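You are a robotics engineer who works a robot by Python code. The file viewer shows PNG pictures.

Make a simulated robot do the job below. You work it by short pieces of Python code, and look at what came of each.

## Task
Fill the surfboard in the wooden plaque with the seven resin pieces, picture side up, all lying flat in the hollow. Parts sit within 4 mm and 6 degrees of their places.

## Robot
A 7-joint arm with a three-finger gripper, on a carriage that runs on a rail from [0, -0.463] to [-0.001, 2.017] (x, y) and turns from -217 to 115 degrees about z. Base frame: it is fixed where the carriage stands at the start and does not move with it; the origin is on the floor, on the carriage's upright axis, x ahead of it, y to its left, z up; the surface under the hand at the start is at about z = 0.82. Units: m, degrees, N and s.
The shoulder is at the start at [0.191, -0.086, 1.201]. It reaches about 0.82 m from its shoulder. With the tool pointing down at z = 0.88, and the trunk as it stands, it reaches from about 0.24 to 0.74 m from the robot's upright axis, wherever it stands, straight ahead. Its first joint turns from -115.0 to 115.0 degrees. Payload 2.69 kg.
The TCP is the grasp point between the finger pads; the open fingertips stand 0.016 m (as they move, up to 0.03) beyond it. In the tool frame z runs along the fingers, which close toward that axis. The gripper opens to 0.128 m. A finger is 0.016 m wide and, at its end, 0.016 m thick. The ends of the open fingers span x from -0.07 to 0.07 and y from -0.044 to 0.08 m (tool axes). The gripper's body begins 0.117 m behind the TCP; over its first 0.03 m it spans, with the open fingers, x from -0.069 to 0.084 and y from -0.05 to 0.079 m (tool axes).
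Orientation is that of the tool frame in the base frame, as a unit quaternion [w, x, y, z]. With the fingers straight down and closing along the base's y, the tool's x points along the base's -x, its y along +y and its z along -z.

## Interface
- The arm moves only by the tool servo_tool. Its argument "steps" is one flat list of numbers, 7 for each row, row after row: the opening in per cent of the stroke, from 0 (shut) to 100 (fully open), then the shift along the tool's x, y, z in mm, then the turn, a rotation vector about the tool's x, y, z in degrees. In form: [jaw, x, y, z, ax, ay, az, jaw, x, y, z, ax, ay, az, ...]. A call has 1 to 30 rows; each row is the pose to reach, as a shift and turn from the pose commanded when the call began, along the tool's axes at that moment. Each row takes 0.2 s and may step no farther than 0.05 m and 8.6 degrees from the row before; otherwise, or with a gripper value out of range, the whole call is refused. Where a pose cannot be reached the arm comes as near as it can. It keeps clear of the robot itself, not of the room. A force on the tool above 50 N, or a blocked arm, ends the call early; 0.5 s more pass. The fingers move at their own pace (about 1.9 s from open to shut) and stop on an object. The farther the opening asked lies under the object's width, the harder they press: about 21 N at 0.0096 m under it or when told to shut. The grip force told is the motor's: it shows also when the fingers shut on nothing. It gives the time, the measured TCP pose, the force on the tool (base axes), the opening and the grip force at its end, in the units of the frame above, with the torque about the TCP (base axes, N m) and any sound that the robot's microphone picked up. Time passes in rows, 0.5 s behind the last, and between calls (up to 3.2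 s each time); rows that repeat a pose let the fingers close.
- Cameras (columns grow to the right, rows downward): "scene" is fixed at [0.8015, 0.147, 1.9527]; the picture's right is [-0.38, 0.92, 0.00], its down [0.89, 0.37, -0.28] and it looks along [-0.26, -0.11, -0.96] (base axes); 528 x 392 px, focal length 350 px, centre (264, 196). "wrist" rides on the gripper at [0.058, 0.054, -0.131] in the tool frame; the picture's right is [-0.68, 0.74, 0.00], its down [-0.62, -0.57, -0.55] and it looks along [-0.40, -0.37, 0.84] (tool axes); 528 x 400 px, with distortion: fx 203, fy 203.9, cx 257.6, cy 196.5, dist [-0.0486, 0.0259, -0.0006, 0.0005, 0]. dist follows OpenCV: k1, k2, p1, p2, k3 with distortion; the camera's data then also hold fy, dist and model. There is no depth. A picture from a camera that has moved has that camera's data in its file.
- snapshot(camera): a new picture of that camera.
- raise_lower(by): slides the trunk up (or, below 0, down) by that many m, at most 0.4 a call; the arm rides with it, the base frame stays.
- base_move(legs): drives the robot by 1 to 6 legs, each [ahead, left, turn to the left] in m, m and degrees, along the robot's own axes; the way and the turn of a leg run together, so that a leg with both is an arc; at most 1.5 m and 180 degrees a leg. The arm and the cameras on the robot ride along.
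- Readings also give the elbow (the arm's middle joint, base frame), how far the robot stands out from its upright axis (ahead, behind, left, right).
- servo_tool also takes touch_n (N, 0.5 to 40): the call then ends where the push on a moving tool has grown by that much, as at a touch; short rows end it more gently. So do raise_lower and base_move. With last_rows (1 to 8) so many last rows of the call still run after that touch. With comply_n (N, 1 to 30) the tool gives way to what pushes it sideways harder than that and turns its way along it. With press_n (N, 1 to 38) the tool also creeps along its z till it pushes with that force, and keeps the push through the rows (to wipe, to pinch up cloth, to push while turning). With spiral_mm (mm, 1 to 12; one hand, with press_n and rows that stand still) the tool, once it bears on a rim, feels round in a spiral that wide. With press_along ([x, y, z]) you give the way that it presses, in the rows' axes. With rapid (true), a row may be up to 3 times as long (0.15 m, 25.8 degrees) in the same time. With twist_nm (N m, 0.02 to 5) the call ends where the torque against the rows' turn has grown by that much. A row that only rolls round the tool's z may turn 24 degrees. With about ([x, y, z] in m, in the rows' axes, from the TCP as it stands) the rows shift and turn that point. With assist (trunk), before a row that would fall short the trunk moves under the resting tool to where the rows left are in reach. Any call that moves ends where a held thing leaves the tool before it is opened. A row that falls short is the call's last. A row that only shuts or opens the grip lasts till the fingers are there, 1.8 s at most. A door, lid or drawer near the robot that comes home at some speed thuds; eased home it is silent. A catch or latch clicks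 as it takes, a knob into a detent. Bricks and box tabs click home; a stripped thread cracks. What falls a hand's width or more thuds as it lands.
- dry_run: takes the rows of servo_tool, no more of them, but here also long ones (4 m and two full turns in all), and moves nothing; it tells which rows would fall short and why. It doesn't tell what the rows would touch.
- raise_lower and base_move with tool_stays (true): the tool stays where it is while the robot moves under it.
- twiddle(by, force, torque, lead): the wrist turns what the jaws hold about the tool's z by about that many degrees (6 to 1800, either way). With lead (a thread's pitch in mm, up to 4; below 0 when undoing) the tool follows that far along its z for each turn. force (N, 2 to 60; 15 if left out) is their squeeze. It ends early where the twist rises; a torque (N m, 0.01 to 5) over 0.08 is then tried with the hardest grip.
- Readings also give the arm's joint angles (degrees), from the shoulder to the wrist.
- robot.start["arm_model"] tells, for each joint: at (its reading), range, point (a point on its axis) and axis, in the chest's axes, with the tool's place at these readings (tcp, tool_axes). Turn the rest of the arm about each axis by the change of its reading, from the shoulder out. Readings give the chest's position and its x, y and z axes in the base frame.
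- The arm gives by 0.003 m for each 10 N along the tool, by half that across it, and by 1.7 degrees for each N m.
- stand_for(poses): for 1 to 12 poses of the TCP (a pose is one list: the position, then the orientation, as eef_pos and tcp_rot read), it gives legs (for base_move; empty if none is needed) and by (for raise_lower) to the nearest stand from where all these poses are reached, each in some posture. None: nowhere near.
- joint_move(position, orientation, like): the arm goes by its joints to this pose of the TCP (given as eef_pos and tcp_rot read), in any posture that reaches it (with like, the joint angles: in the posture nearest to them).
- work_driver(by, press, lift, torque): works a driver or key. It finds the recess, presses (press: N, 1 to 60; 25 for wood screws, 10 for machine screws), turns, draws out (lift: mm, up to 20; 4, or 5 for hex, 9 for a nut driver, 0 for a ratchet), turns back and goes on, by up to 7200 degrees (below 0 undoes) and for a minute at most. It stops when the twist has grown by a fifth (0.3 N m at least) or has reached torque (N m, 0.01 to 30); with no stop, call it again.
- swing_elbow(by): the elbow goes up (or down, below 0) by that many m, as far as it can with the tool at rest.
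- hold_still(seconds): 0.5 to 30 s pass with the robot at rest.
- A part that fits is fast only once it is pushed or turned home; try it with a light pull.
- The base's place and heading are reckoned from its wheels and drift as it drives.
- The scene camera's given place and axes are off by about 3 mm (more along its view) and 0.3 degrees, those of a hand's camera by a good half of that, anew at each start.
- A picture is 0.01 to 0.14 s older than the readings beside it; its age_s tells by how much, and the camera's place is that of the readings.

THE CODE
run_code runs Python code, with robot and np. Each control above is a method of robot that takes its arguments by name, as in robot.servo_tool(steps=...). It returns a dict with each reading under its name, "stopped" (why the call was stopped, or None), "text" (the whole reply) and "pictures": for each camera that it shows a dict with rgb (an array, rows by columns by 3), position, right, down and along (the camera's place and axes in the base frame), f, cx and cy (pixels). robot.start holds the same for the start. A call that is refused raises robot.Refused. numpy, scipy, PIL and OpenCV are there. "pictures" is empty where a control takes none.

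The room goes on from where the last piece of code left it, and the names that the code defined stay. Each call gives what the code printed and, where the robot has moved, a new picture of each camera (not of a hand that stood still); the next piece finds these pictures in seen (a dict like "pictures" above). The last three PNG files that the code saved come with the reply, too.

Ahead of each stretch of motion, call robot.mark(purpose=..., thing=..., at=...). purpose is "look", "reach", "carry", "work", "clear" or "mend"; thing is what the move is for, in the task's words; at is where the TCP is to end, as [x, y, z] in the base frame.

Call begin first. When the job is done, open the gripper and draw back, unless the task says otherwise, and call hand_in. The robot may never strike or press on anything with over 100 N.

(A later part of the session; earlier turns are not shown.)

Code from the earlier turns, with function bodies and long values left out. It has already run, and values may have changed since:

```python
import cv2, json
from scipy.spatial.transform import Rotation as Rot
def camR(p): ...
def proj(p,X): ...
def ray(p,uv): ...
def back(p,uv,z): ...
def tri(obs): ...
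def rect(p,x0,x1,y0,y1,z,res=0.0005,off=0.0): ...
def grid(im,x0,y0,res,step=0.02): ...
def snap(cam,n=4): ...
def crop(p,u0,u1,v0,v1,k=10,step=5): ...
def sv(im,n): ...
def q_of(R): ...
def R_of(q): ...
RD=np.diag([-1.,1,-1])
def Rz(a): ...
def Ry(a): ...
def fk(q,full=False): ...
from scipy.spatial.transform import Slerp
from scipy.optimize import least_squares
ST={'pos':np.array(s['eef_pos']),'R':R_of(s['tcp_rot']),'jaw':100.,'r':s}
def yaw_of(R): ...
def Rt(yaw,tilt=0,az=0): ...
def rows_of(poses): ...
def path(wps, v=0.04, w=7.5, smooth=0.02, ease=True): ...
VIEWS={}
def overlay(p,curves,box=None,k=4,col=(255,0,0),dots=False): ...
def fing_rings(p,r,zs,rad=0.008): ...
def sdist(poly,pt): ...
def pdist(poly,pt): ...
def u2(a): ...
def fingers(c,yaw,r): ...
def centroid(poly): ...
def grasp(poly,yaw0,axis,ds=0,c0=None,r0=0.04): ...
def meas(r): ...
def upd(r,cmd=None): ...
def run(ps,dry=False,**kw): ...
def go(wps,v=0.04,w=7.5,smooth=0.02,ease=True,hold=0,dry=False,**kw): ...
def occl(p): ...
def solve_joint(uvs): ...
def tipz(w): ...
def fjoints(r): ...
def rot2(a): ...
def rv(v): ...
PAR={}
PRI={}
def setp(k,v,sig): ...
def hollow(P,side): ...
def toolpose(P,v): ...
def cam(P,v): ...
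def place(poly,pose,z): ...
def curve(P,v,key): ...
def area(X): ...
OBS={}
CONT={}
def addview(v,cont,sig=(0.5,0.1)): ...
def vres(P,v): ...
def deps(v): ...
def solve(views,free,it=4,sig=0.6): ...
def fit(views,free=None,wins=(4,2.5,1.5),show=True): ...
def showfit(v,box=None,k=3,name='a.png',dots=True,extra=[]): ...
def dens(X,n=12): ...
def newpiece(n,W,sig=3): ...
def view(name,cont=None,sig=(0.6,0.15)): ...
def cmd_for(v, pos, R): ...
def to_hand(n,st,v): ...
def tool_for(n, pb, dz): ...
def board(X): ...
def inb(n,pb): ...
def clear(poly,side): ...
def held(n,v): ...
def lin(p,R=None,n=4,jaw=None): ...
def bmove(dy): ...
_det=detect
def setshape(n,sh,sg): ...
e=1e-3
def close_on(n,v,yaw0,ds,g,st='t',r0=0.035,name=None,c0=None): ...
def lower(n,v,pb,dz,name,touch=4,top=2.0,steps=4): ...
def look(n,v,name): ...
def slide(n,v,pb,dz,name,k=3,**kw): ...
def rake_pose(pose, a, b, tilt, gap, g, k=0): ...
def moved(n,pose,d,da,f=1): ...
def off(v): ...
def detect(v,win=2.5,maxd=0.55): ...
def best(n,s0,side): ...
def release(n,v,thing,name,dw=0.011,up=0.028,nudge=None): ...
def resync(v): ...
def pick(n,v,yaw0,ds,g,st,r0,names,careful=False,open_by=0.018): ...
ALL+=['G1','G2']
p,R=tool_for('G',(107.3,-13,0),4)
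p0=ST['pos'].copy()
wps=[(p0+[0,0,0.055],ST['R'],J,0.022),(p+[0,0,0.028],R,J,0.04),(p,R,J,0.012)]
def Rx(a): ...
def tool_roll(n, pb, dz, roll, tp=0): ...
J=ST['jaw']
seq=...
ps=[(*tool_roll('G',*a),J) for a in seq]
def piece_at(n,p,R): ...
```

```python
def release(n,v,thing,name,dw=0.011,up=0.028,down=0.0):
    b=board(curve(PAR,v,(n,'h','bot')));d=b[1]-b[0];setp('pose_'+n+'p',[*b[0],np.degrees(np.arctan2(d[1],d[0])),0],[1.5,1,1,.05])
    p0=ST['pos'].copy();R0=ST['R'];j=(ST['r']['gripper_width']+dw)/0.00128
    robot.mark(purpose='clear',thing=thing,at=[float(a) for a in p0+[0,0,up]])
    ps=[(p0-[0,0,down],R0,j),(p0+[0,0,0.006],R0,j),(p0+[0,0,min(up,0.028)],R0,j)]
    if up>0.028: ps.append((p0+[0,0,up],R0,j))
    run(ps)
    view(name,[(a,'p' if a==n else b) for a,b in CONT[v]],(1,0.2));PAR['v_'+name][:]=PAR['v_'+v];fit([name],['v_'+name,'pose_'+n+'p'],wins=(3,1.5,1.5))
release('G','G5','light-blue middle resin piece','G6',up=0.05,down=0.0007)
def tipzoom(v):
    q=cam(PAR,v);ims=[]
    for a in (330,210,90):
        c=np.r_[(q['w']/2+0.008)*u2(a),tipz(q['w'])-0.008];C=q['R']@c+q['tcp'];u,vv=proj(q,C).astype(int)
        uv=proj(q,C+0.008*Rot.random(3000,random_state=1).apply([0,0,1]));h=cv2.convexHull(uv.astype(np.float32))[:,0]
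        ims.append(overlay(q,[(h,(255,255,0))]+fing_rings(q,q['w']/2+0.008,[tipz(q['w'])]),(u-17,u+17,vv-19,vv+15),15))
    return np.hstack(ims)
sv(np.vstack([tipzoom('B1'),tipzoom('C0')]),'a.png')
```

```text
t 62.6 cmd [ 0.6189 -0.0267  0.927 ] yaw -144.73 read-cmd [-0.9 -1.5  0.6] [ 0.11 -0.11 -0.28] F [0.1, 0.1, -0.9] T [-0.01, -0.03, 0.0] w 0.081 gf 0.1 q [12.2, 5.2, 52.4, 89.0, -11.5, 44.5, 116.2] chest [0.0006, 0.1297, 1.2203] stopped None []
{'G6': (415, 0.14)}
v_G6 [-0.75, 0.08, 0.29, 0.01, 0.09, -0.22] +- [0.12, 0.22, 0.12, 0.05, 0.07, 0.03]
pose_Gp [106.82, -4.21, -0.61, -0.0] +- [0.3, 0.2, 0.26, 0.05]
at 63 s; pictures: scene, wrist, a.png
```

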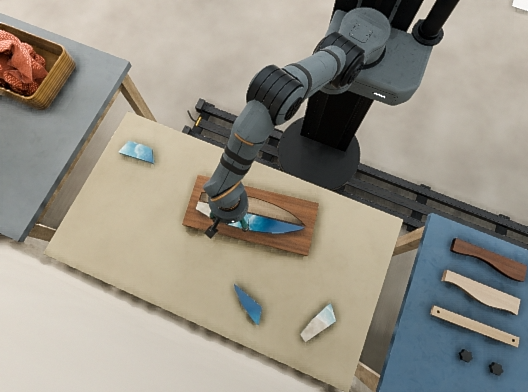

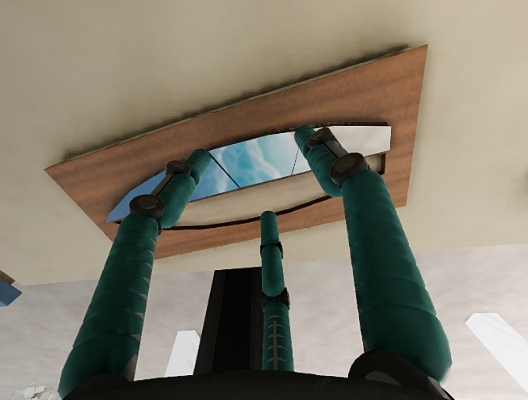

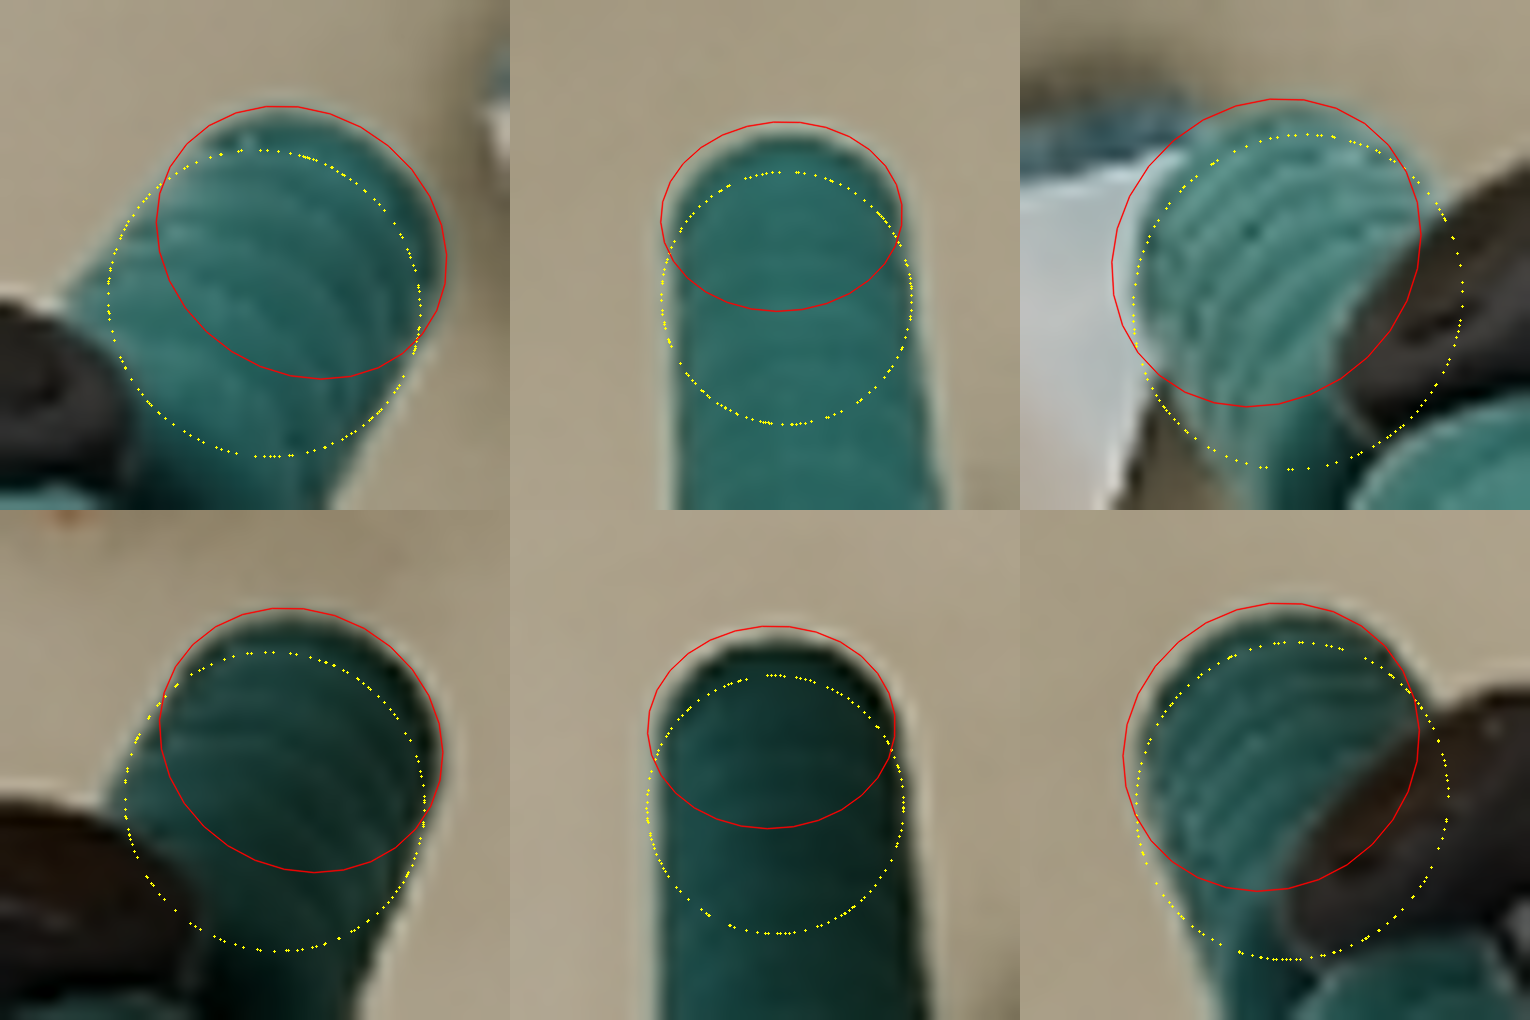

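```python
def fgap(X,p,R,r,k):
    # gap (mm) between finger k and the piece's top outline
    w=2*(r-0.008);tip=p+R@np.r_[r*u2(k),tipz(w)];D=dens(X,200)-tip;h=D@R[:,2];return (np.linalg.norm(D-h[:,None]*R[:,2],axis=1).min()-0.008)*1000
def vrake(n,pose,az,tilt,r,g,M0):
    X=place(PAR['sh_'+n].reshape(-1,2),pose,PAR['z'][0]+PAR['z'][2]);R=Rt(az-90,tilt,az);w=2*(r-0.008)
    P=lambda m:np.r_[m,PAR['z'][0]+PAR['z'][2]-g]/1000-R@[0,-r/2,tipz(w)]
    o=least_squares(lambda m:[fgap(X,P(m),R,r,k) for k in(210,330)],M0,diff_step=1e-4);p=P(o.x)
    print('M',o.x.round(1),o.cost,'tips in piece frame',[(((p+R@np.r_[r*u2(k),tipz(w)])[:2]*1000-pose[:2])@rot2(pose[2])).round(1) for k in (210,330)],'wrist',(p-0.28*R[:,2]).round(3))
    return p,R,w/0.00128
pE=PAR['pose_Et'].copy();print(pE,PAR['sh_E'].round(1),centroid(PAR['sh_E'].reshape(-1,2)))
e0=vrake('E',pE,10,35,0.024,8.5,[872,315])
pE2=moved('E',pE,(-98,28),0);e1=vrake('E',pE2,10,20,0.024,9.5,[870-98,315+28])
robot.mark(purpose='reach',thing='long sand-coloured tail resin piece',at=[float(x) for x in e0[0]+[0.008,0,0]])
bmove(0.15)
view('E0',[('G','p'),('C','p'),('B','p'),('F','p')],(3,0.3));fit(['E0'],['v_E0'],wins=(6,4,2.5,1.5));resync('E0')
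bk=np.array([0.009,-0.001,0])
wps=[(e0[0]+bk+[-0.02,-0.01,0.042],e0[1],e0[2]),(e0[0]+bk+[0,0,0.03],e0[1],e0[2],0.025),(e0[0]+bk,e0[1],e0[2],0.015)]
go(wps+[e1],dry=True)
```

```text
[869.21223907 309.72359298 144.79176426] [ -0.    0.  111.2   0.  127.8  51.2 114.4  49.7  54.1  41.3  -0.5  25.4] [65.80019412 21.47943055]
M [867.4 309.2] 3.4420135286108753e-19 tips in piece frame [array([-13.6,  16.1]), array([ 15.9, -13.2])] wrist [0.702 0.28  1.09 ]
M [766.  336.6] 1.5265388067317943e-18 tips in piece frame [array([-11.1,  18.6]), array([ 18.4, -10.7])] wrist [0.673 0.32  1.123]
t 64.5 cmd [0.6189 0.1234 0.927 ] yaw -144.73 read-cmd [-1.3 -1.5  0.4] [ 0.11 -0.06 -0.26] F [0.6, -0.3, 0.0] T [0.0, 0.04, -0.02] w 0.081 gf 0.0 q [12.2, 5.2, 52.5, 88.9, -11.6, 44.6, 116.2] chest [-0.0006, 0.2798, 1.2202] stopped None []
[0.0004, 0.2824, 0.5] [[1.0, 0.0031, -0.0002], [-0.0031, 1.0, 0.0003], [0.0002, -0.0003, 1.0]]
{'E0': (495, 0.13)}
v_E0 [-0.06, 0.59, 0.16, -0.07, 0.05, -0.11] +- [0.14, 0.24, 0.23, 0.06, 0.09, 0.04]
17 rows; dry: every row is in reach
at 65 s; pictures: scene, wrist
```

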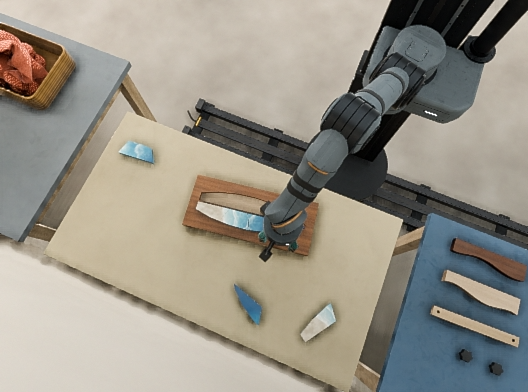

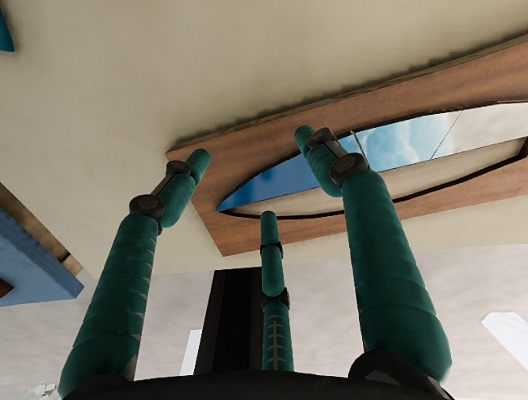

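```python
sv(crop(VIEWS['E0'],200,528,80,240,5,20),'a.png')
fit(['E0','G6','C8'],['v_E0','v_G6','v_C8','pose_Gp','pose_Cp','pose_Fp'],wins=(1.5,));showfit('E0',(200,528,80,240),5,'b.png',dots=False)
e0=vrake('E',pE,15,35,0.023,8.5,[872,315]);e1=vrake('E',pE2,15,22,0.023,9.5,[870-98,315+28])
```

```text
{'E0': (495, 0.12), 'G6': (415, 0.14), 'C8': (402, 0.08)}
v_E0 [-0.07, 0.8, -0.23, -0.11, 0.16, -0.09] +- [0.15, 0.26, 0.23, 0.06, 0.09, 0.04]
v_G6 [-0.75, 0.58, 0.49, -0.09, 0.05, -0.17] +- [0.12, 0.22, 0.13, 0.05, 0.07, 0.03]
v_C8 [-0.55, 0.36, 0.9, -0.03, 0.13, 0.06] +- [0.17, 0.26, 0.18, 0.08, 0.1, 0.05]
pose_Gp [107.41, -4.38, -0.49, -0.01] +- [0.22, 0.12, 0.16, 0.05]
pose_Cp [168.59, -4.56, 0.3, 0.0] +- [0.22, 0.21, 0.21, 0.05]
pose_Fp [263.99, -5.05, 0.38, -0.0] +- [0.29, 0.13, 0.12, 0.05]
M [867.8 311.8] 1.0298875568849457e-18 tips in piece frame [array([-12.9,  11.8]), array([ 17.7, -13.7])] wrist [0.705 0.268 1.089]
M [766.9 339. ] 1.4314545962270593e-21 tips in piece frame [array([-11.1,  14.2]), array([ 19.5, -11.3])] wrist [0.665 0.312 1.12 ]
at 65 s; pictures: a.png, b.png
```

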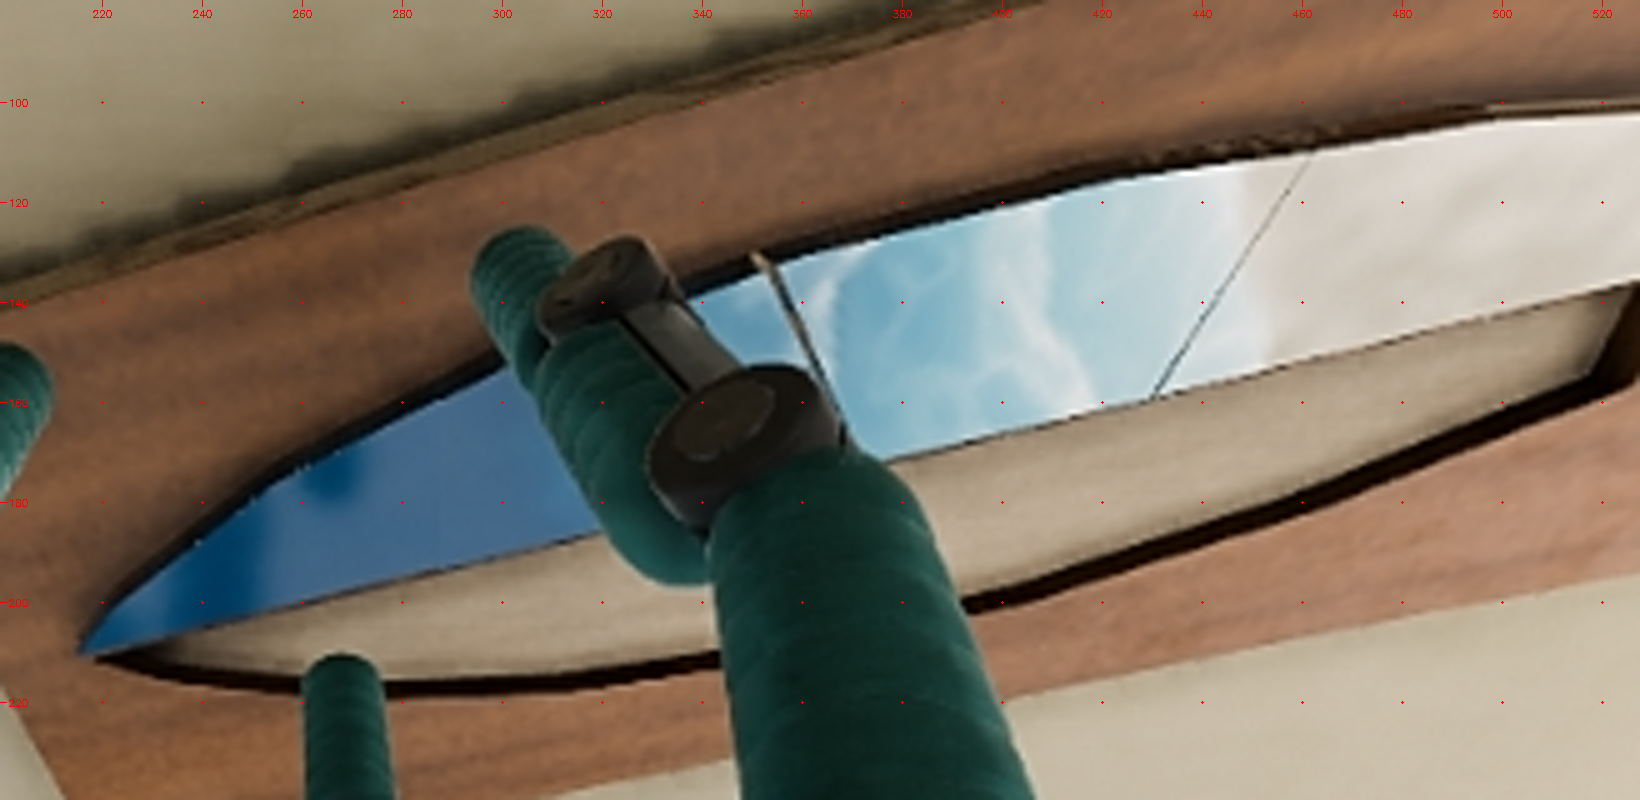

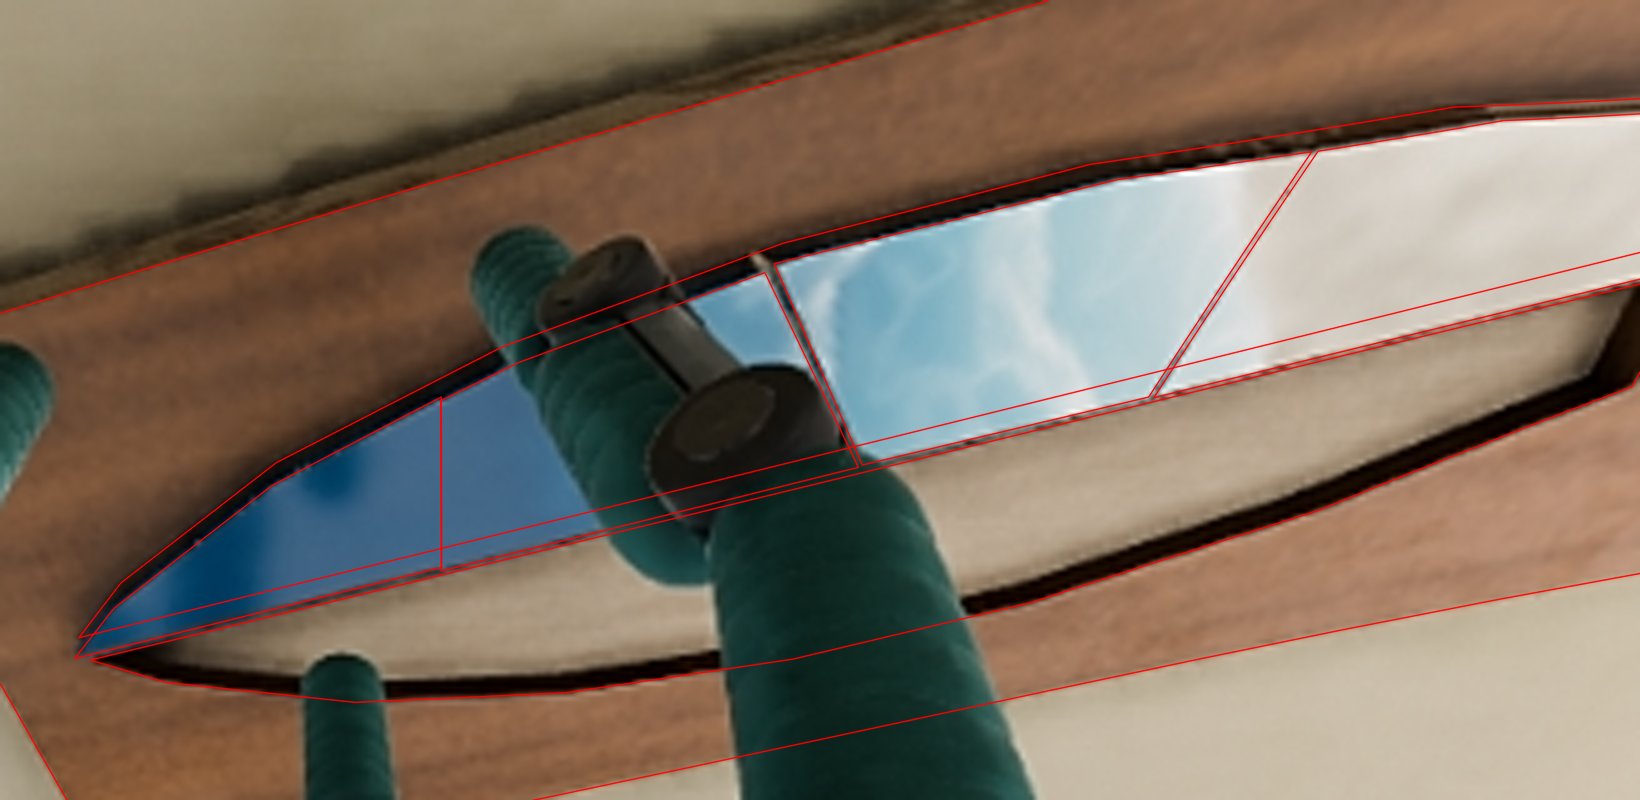

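```python
wps=[(e0[0]+bk+[-0.02,-0.01,0.042],e0[1],e0[2]),(e0[0]+bk+[0,0,0.03],e0[1],e0[2],0.025),(e0[0]+bk,e0[1],e0[2],0.015)]
r=go(wps)
view('E1',[('E','t'),('D','t'),('G','p'),('C','p'),('B','p'),('F','p')],(1.2,0.25));fit(['E1'],['v_E1']);showfit('E1',None,3)
t,R=toolpose(PAR,'E1');print([fgap(curve(PAR,'E1',('E','t','top')),t,R,ST['r']['gripper_width']/2+0.008,k) for k in (210,330)])
```

```text
t 68.0 cmd [0.8694 0.3088 0.86  ] yaw -75.00 read-cmd [0.1 0.5 1.4] [ 0.14 -0.13  0.01] F [-0.8, 0.3, -0.2] T [0.01, 0.0, 0.04] w 0.0296 gf 0.1 q [10.9, -12.5, 88.7, 35.3, 13.5, 26.4, 53.7] chest [-0.0006, 0.2804, 1.2205] stopped None []
{'E1': (110, 0.17)}
v_E1 [0.71, -1.09, -0.13, -0.07, -0.18, -0.06] +- [0.23, 0.2, 0.35, 0.16, 0.21, 0.1]
[np.float64(8.531122688306207), np.float64(3.9096295232227476)]
at 68 s; pictures: scene, wrist, a.png
```

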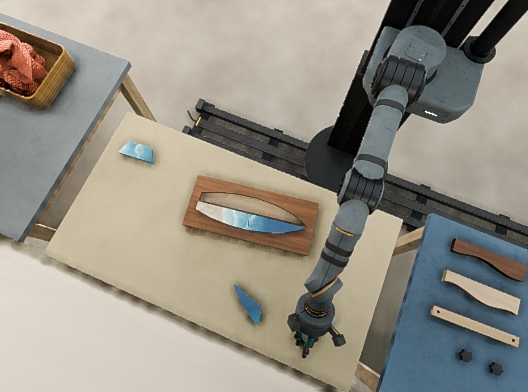

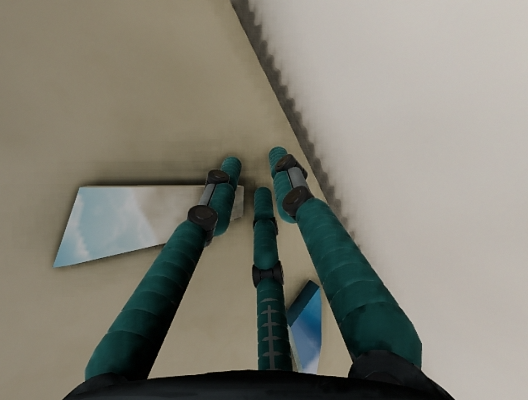

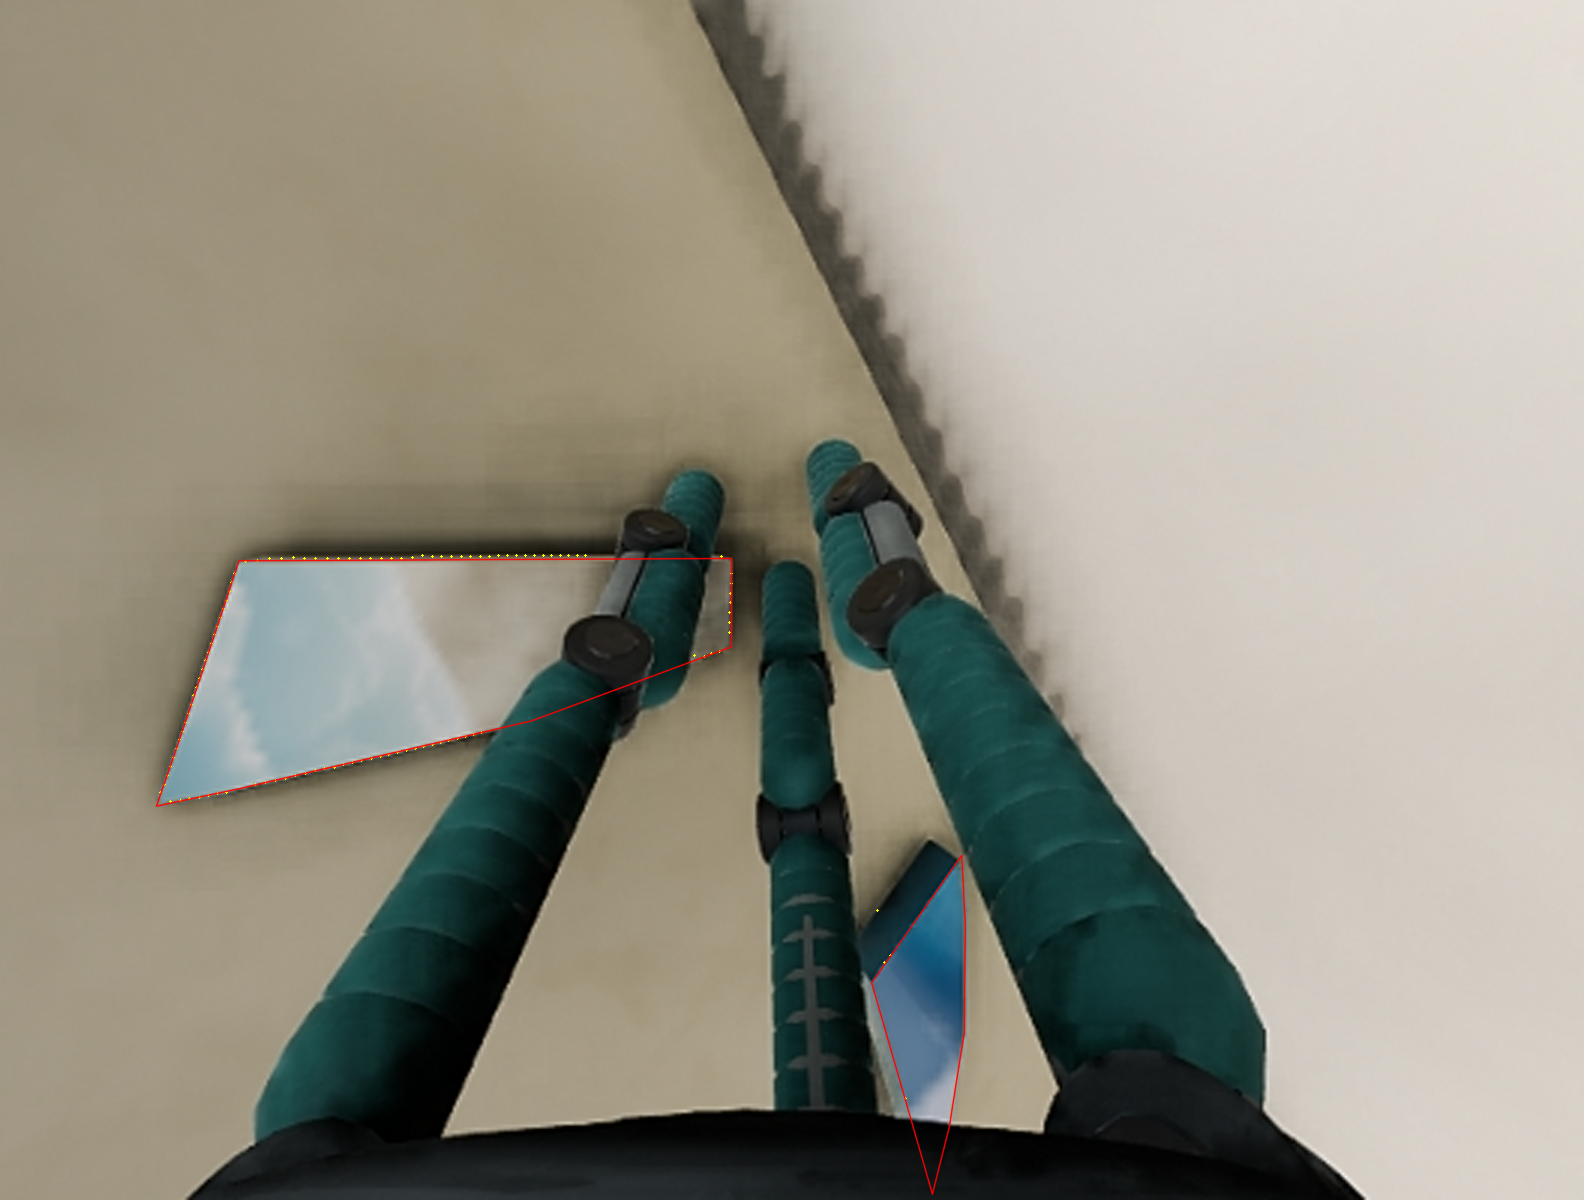

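```python
o=off('E1');pE2=moved('E',pE,(-83,25),0);e1=vrake('E',pE2,15,24,0.023,9.5,[867-83,312+25])
sl=Slerp([0,1],Rot.from_matrix([e0[1],e1[1]]))
ps=[(e0[0]+(e1[0]-e0[0])*f+o,sl(f).as_matrix(),e0[2]) for f in (0,0.09,0.22,0.37,0.52,0.67,0.81,0.93,1)]
XE=place(PAR['sh_E'].reshape(-1,2),pE2,837.5);g=grasp(XE,-24,pE2[2],-0.002,r0=0.039);print(g,[((f*1000-pE2[:2])@rot2(pE2[2])).round(1) for f in fingers(*g[:3])])
robot.mark(purpose='work',thing='long sand-coloured tail resin piece',at=[float(x) for x in ps[-1][0]])
r=run(ps)
robot.mark(purpose='reach',thing='long sand-coloured tail resin piece',at=[float(g[0][0]),float(g[0][1]),0.862])
p0=ST['pos'].copy()
r=go([(p0+[0.003,0,0.03],ST['R'],ST['jaw'],0.02),([g[0][0],g[0][1],0.89],Rt(g[1]),60,0.03)],w=8.3)
setp('pose_Et1',pE2,[4,4,4]);view('E2',[('E','t1'),('D','t'),('G','p'),('C','p'),('B','p'),('F','p')],(1.2,0.25));fit(['E2'],['v_E2','pose_Et1'],wins=(6,4,2.5,1.5));showfit('E2',None,3);print(pE2)
```

```text
M [782.4 336.1] 1.013533704631297e-16 tips in piece frame [array([-11.4,  13.8]), array([ 19.2, -11.7])] wrist [0.671 0.306 1.116]
(array([0.7170425 , 0.34735775]), np.float64(-24.048371791484055), np.float64(0.038280757244096755), np.float64(1.6868202501511418e-17)) [array([71.2, -8. ]), array([92.6, 54.8]), array([27.6, 41.9])]
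t 70.3 cmd [0.7801 0.3366 0.8594] yaw -75.00 read-cmd [-0.  -0.9  1.4] [ 0.12 -0.11 -0.1 ] F [0.8, -0.8, 0.0] T [0.02, 0.02, 0.01] w 0.0296 gf 0.1 q [11.1, -17.8, 72.3, 68.4, 8.0, 18.2, 66.0] chest [-0.0007, 0.2803, 1.2205] stopped None []
t 72.8 cmd [0.717  0.3474 0.89  ] yaw -24.05 read-cmd [-0.6  0.7  0.5] [0.06 0.12 0.14] F [0.4, -0.4, -0.1] T [0.0, 0.07, 0.0] w 0.0772 gf 0.0 q [4.4, -13.1, 76.3, 43.2, -19.6, 71.3, 13.0] chest [-0.0007, 0.2804, 1.2207] stopped None []
{'E2': (223, 0.12)}
v_E2 [1.29, -0.0, 0.85, 0.15, -0.21, 0.14] +- [0.56, 0.46, 0.49, 0.1, 0.07, 0.11]
pose_Et1 [791.21, 329.9, 139.37] +- [0.51, 0.56, 0.21]
[786.21223907 334.72359298 144.79176426]
at 73 s; pictures: scene, wrist, a.png
```

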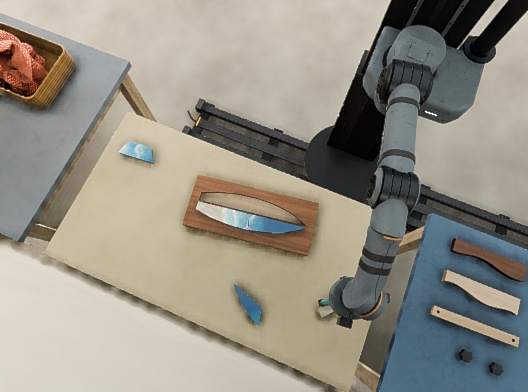

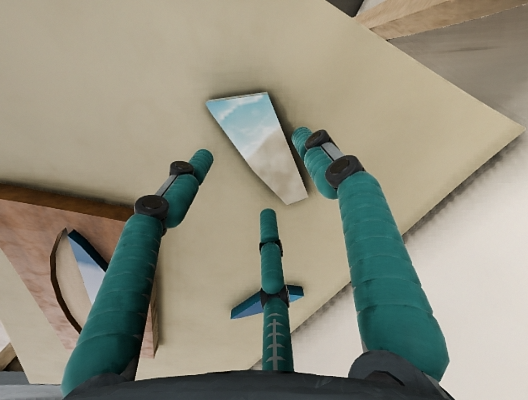

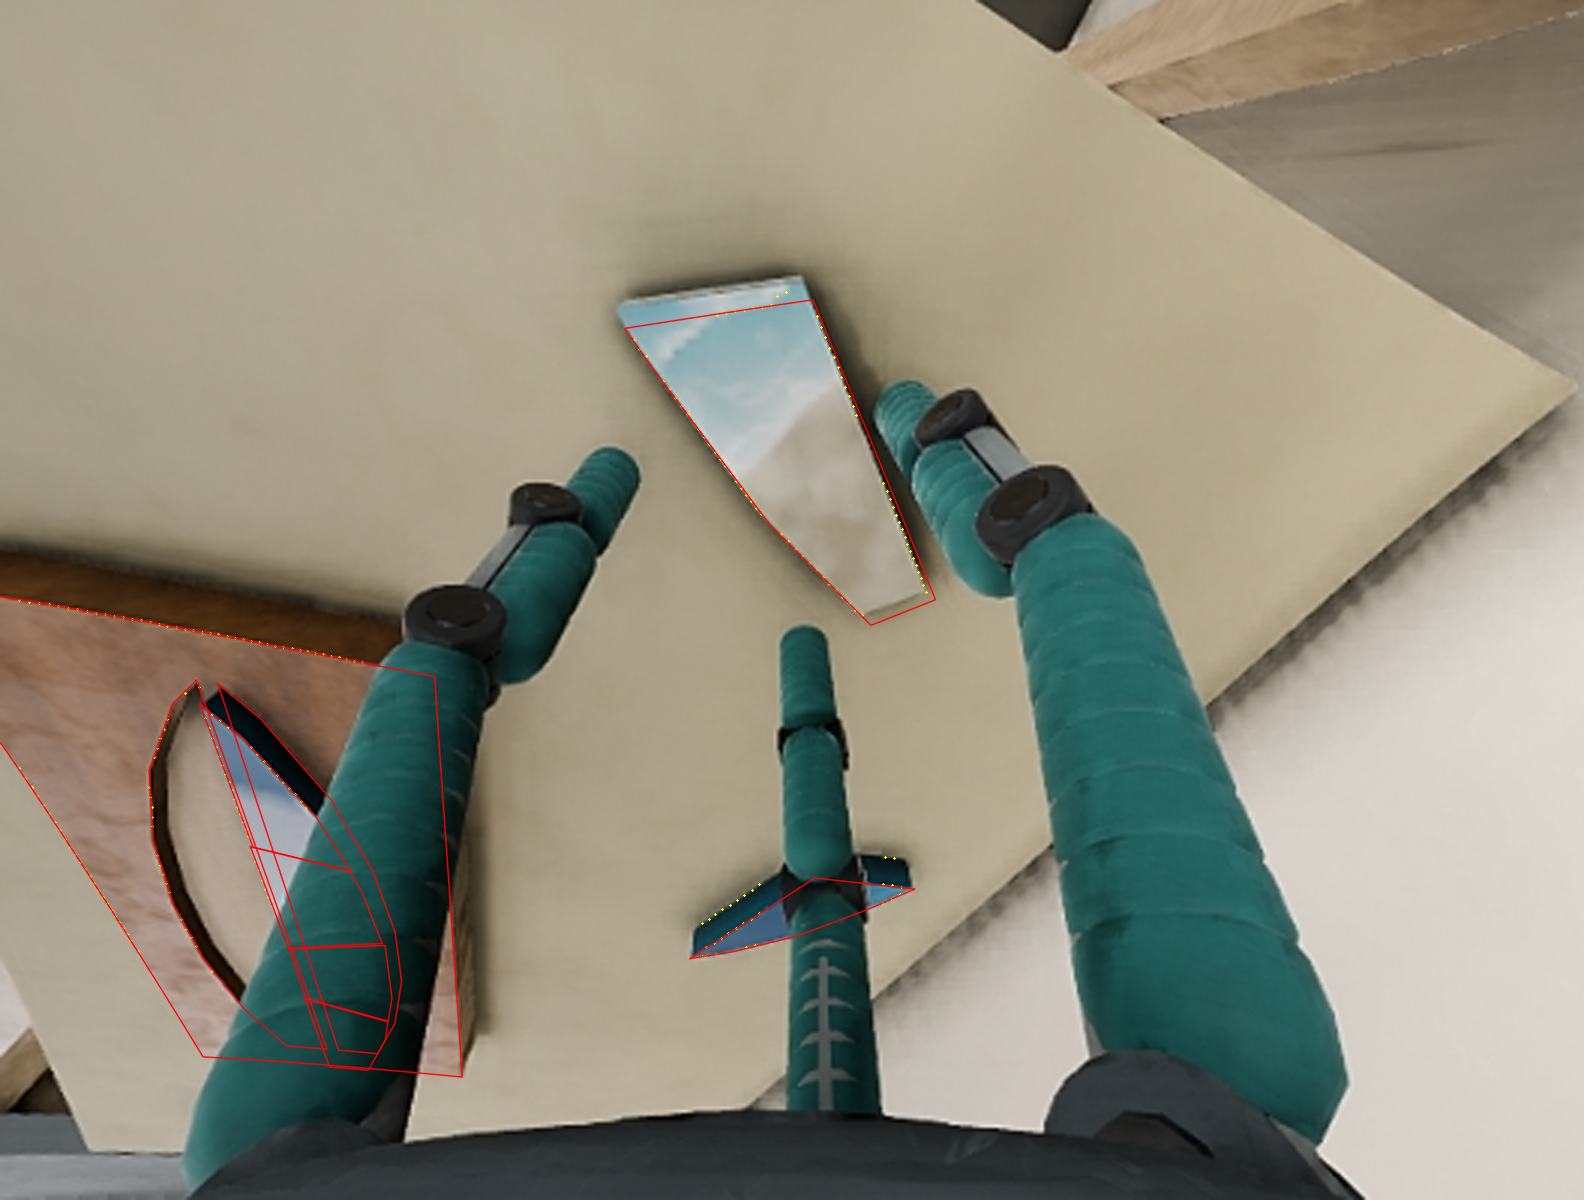

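```python
setp('pose_Et1',[786.2,334.2,139.6],[3,3,3])
setshape('E',[[0,0],[111.2,0],[127.8,50.3],[119,50.1],[54.3,41.15],[0,25.25]],[[e,e],[2,e],[2,.4],[.7,.4],[.7,.4],[.4,.4]])
fit(['E2'],['v_E2','pose_Et1'],wins=(2.5,1.5),show=False)
ALL+=['E1','E2'];fit(['F0','F1','F2','G1','G2','E1','E2'],['v_E1','v_E2','pose_Et','pose_Et1','sh_E'],wins=(1.5,1.5));showfit('E2',(150,370,70,240),6)
X=curve(PAR,'E2',('E','t1','top'));g=grasp(X,-29,PAR['pose_Et1'][2],-0.002,r0=0.039);print(g)
go([([g[0][0],g[0][1],0.862],Rt(g[1]),60)],dry=True)
```

```text
{'F0': (540, 0.11), 'F1': (348, 0.08), 'F2': (420, 0.1), 'G1': (252, 0.09), 'G2': (254, 0.09), 'E1': (110, 0.12), 'E2': (248, 0.09)}
v_E1 [0.69, -1.11, -0.11, -0.07, -0.18, -0.07] +- [0.28, 0.23, 0.44, 0.18, 0.22, 0.13]
v_E2 [1.12, -0.27, 0.4, 0.08, -0.22, 0.15] +- [0.53, 0.45, 0.44, 0.09, 0.06, 0.1]
pose_Et [869.35, 309.64, 144.78] +- [0.28, 0.25, 0.14]
pose_Et1 [784.51, 332.38, 138.51] +- [0.56, 0.59, 0.22]
sh_E [0.0, -0.0, 111.41, -0.0, 127.76, 50.44, 118.93, 50.41, 54.12, 41.37, 0.06, 25.46] +- [0.0, 0.0, 0.35, 0.0, 0.38, 0.29, 0.67, 0.21, 0.65, 0.19, 0.36, 0.25]
(array([0.71695592, 0.35261706]), np.float64(-30.277974652264405), np.float64(0.03832633037173743), np.float64(8.281261781203988e-25))
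1 rows; dry: every row is in reach
at 73 s; pictures: scene, wrist, a.png
```

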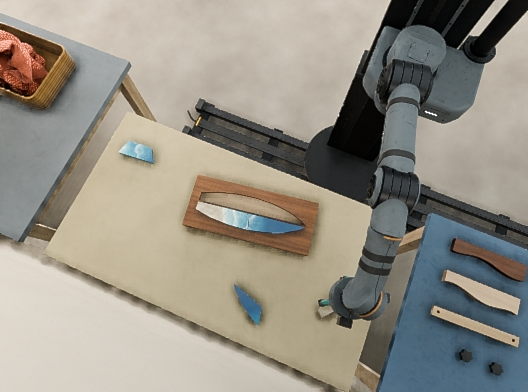

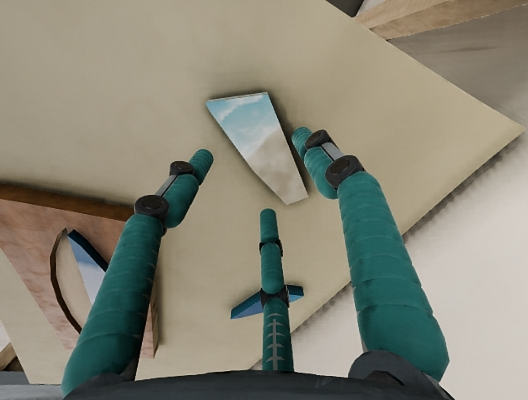

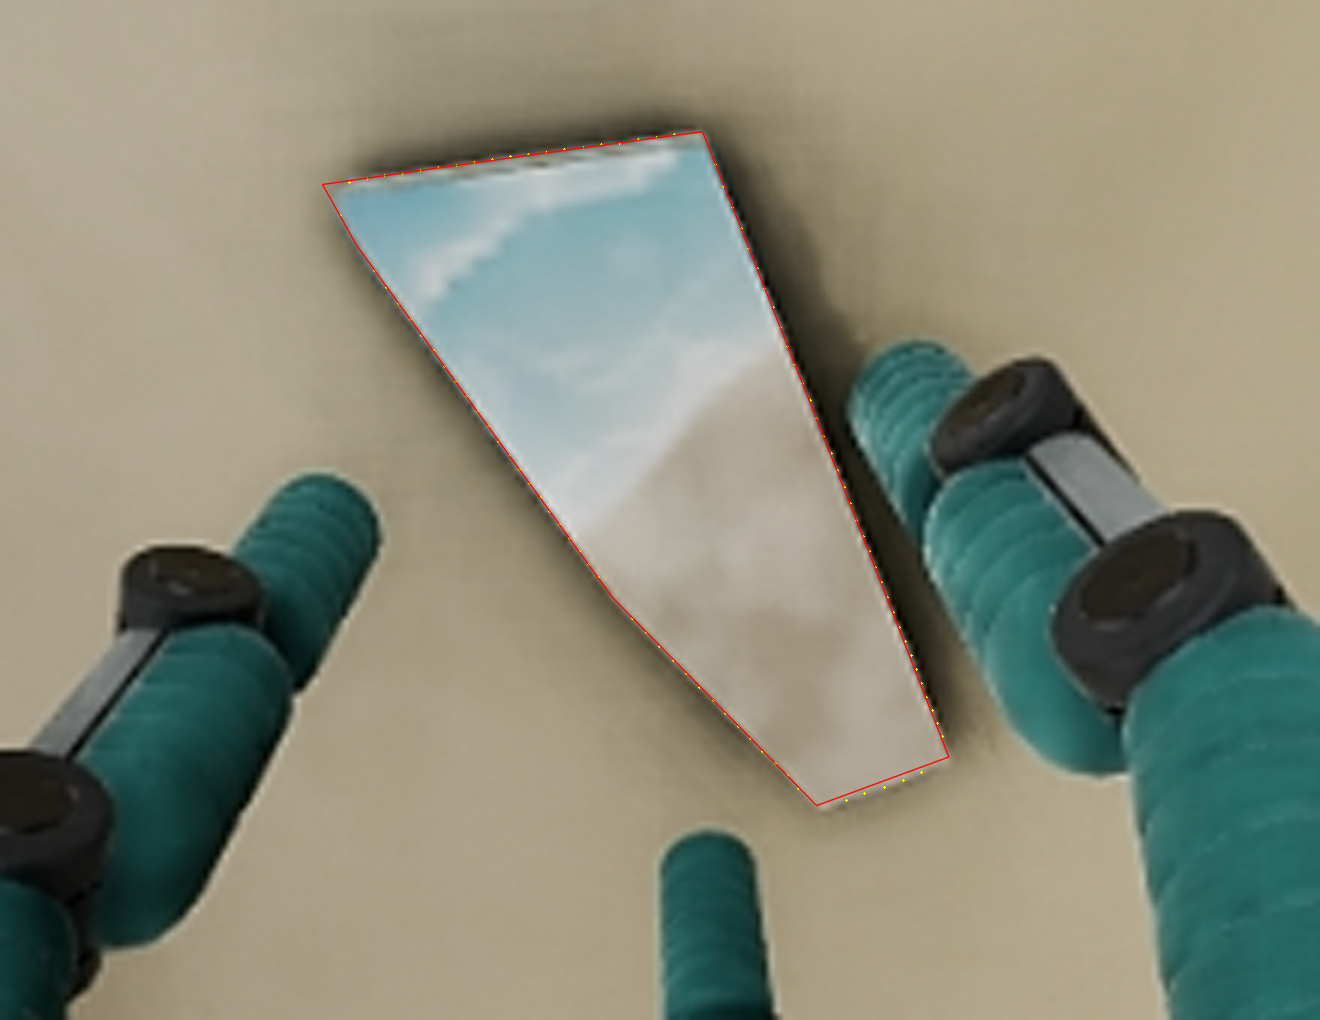

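```python
def detect(v,win=2.5,maxd=0.55):
    _det(v,win,maxd);out=[];q=cam(PAR,v)
    for key,I,T,UV,N,WT in OBS[v]:
        if 'floor' in key or key==('P','bot'): continue
        if key[0]!='P' and key[2]=='top' and key[1][0]!='p' and 'w' in q:
            f=lambda X:proj(q,X[I]+T[:,None]*(X[(I+1)%len(X)]-X[I]))
            wall=((f(curve(PAR,v,key[:2]+('bot',)))-f(curve(PAR,v,key)))*N).sum(1);WT=np.where((wall>0.25)&(wall<2.5),0.05,WT)
        out.append((key,I,T,UV,N,WT))
    OBS[v]=out
fit(['F0','F1','F2','G1','G2','E1','E2'],['v_E1','v_E2','pose_Et','pose_Et1','sh_E'],wins=(1.5,1.5))
pick('E','E2',-30,-0.002,0.0045,'t1',0.039,('E3','E4'))
```

```text
{'F0': (540, 0.11), 'F1': (348, 0.08), 'F2': (420, 0.1), 'G1': (252, 0.08), 'G2': (254, 0.09), 'E1': (110, 0.1), 'E2': (246, 0.07)}
v_E1 [1.0, -1.01, -0.04, -0.07, -0.07, -0.07] +- [0.33, 0.25, 0.46, 0.17, 0.23, 0.14]
v_E2 [1.27, -0.1, 0.71, 0.13, -0.22, 0.14] +- [0.54, 0.46, 0.47, 0.1, 0.06, 0.1]
pose_Et [869.37, 309.62, 144.82] +- [0.31, 0.25, 0.14]
pose_Et1 [785.92, 331.81, 138.68] +- [0.72, 0.57, 0.23]
sh_E [-0.0, -0.0, 111.42, -0.0, 127.86, 50.36, 118.98, 50.22, 54.22, 41.25, 0.07, 25.38] +- [0.0, 0.0, 0.38, 0.0, 0.42, 0.29, 0.67, 0.23, 0.65, 0.19, 0.35, 0.25]
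to [0.7183 0.3519 0.8624] -30.157938014187646 w 0.06047041977366459
t 73.8 cmd [0.7183 0.3519 0.8624] yaw -30.16 read-cmd [-2.  -0.9 -1.6] [ 0.    0.37 -0.17] F [0.5, -0.3, -0.8] T [0.0, 0.0, -0.04] w 0.0771 gf 0.0 q [2.7, -11.2, 81.0, 39.8, -19.2, 70.0, 19.7] chest [-0.0005, 0.2804, 1.2207] stopped None []
{'E3': (240, 0.1)}
v_E3 [0.69, 0.13, 1.07, 0.09, 0.13, -0.1] +- [0.6, 0.49, 0.37, 0.09, 0.06, 0.12]
pose_Et1 [786.15, 331.92, 138.79] +- [0.52, 0.54, 0.17]
shift [ 0.5  0.3 -0.3] 0.3 w 0.0605 [array([71.4, -8. ]), array([92.8, 54.7]), array([27.8, 41.9])]
t 74.7 cmd [0.7188 0.3522 0.8621] yaw -29.87 read-cmd [-1.3 -0.2 -0.5] [ 0.03  0.26 -0.38] F [-0.1, 0.7, -0.4] T [0.0, -0.06, 0.02] w 0.06 gf 20.6 q [2.5, -11.1, 81.2, 39.3, -19.2, 70.1, 19.6] chest [-0.0005, 0.2804, 1.2207] stopped None []
{'E4': (209, 0.09)}
v_E4 [0.24, -0.18, -0.38, 0.07, 0.15, -0.21] +- [0.55, 0.58, 0.45, 0.09, 0.06, 0.11]
pose_Et2 [786.58, 332.4, 139.06] +- [0.47, 0.6, 0.17]
before [786.15 331.92 138.79]
[ 68.85  17.5  169.33 -23.91   0.06  -0.28]
at 75 s; pictures: scene, wrist, a.png
```

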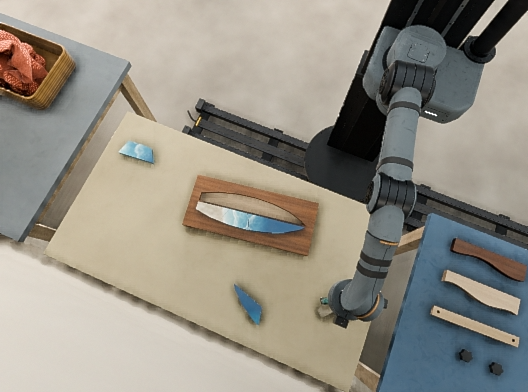

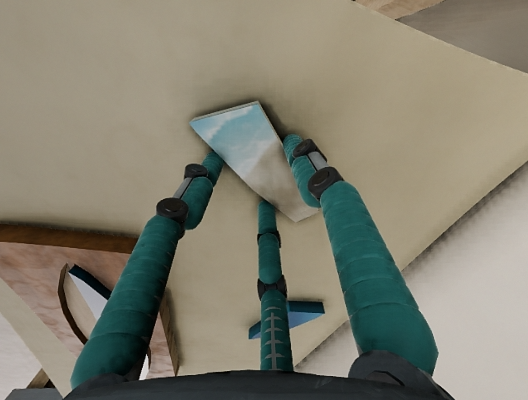

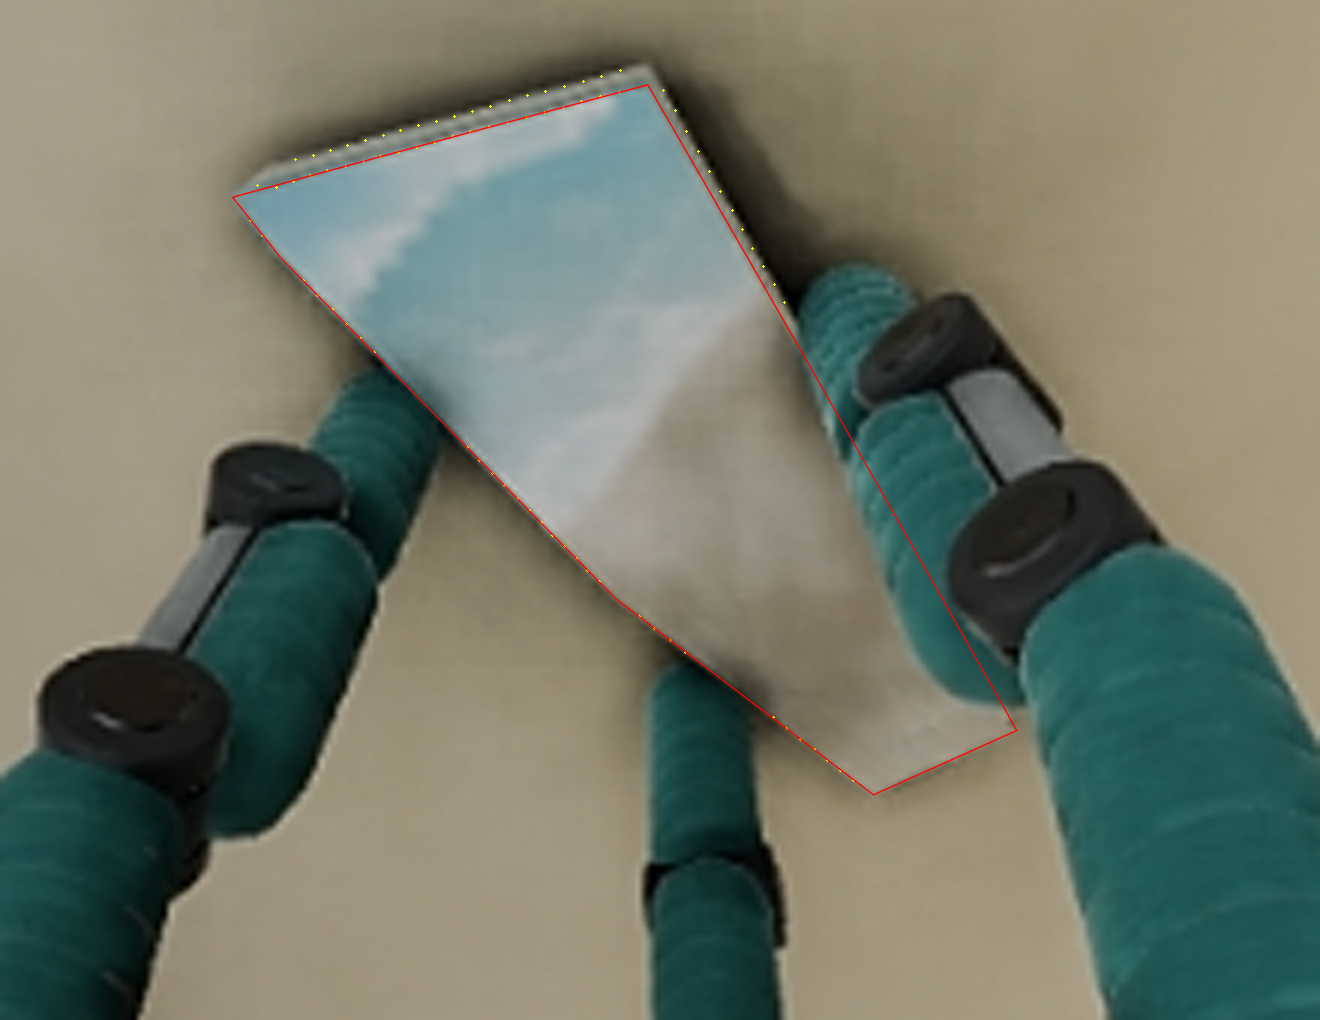

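```python
PRI['pose_Eh'][0][3]=PAR['pose_Eh'][3]=-24.3;PRI['pose_Eh'][1][3]=0.6
print(best('E',2.5,1),best('E',0.7,1));resync('E4')
p,R=tool_for('E',(3,2.5,0),4.5)
robot.mark(purpose='carry',thing='long sand-coloured tail resin piece',at=[float(a) for a in tool_for('E',(0.7,4.3,0),-2)[0]])
p0=ST['pos'].copy();J=ST['jaw']
wps=[(p0+[0,0,0.052],ST['R'],J,0.018),(p+[-0.003,0,0.024],R,J,0.04),(p,R,J,0.011)]
print([((a[0]-p)*1000).round(0) for a in path(wps)][-6:])
r=go(wps)
view('E5',[('E','h'),('G','p'),('C','p'),('B','p'),('F','p')],(1.2,0.25));fit(['E5'],['v_E5','pose_Eh'],wins=(3,1.5,1.5));showfit('E5',(100,528,0,330),3);held('E','E5')
```

```text
((2.5, np.float64(4.6), np.float64(-0.1)), np.float64(0.53)) ((0.7, np.float64(4.3), np.float64(0.0)), np.float64(0.45))
[array([25., 80., 24.]), array([12., 44., 24.]), array([ 2., 13., 22.]), array([-2.,  0., 16.]), array([-1.,  0.,  5.]), array([0., 0., 0.])]
t 79.0 cmd [ 0.5583 -0.1064  0.8913] yaw -70.57 read-cmd [-0.1 -1.   0.8] [-0.25 -0.29  0.17] F [-0.4, 0.7, -0.7] T [-0.04, -0.04, 0.0] w 0.06 gf 20.5 q [41.2, -4.1, 66.8, 65.2, -14.8, 55.9, 18.6] chest [-0.0009, 0.2805, 1.2212] stopped None []
{'E5': (528, 0.08)}
v_E5 [-0.13, -0.04, 0.78, -0.19, 0.04, 0.04] +- [0.1, 0.09, 0.09, 0.06, 0.07, 0.03]
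pose_Eh [68.88, 17.29, 169.31, -24.21, 0.09, -0.28] +- [0.13, 0.34, 0.18, 0.55, 0.38, 0.32]
held E s,t,ang [2.28 2.78] 0.11 above rim [6.2 5.6 5.4 5.4 5.8 6.1] clear [-1.01 -0.8   1.92  1.92  2.12  2.3 ]
at 79 s; pictures: scene, wrist, a.png
```

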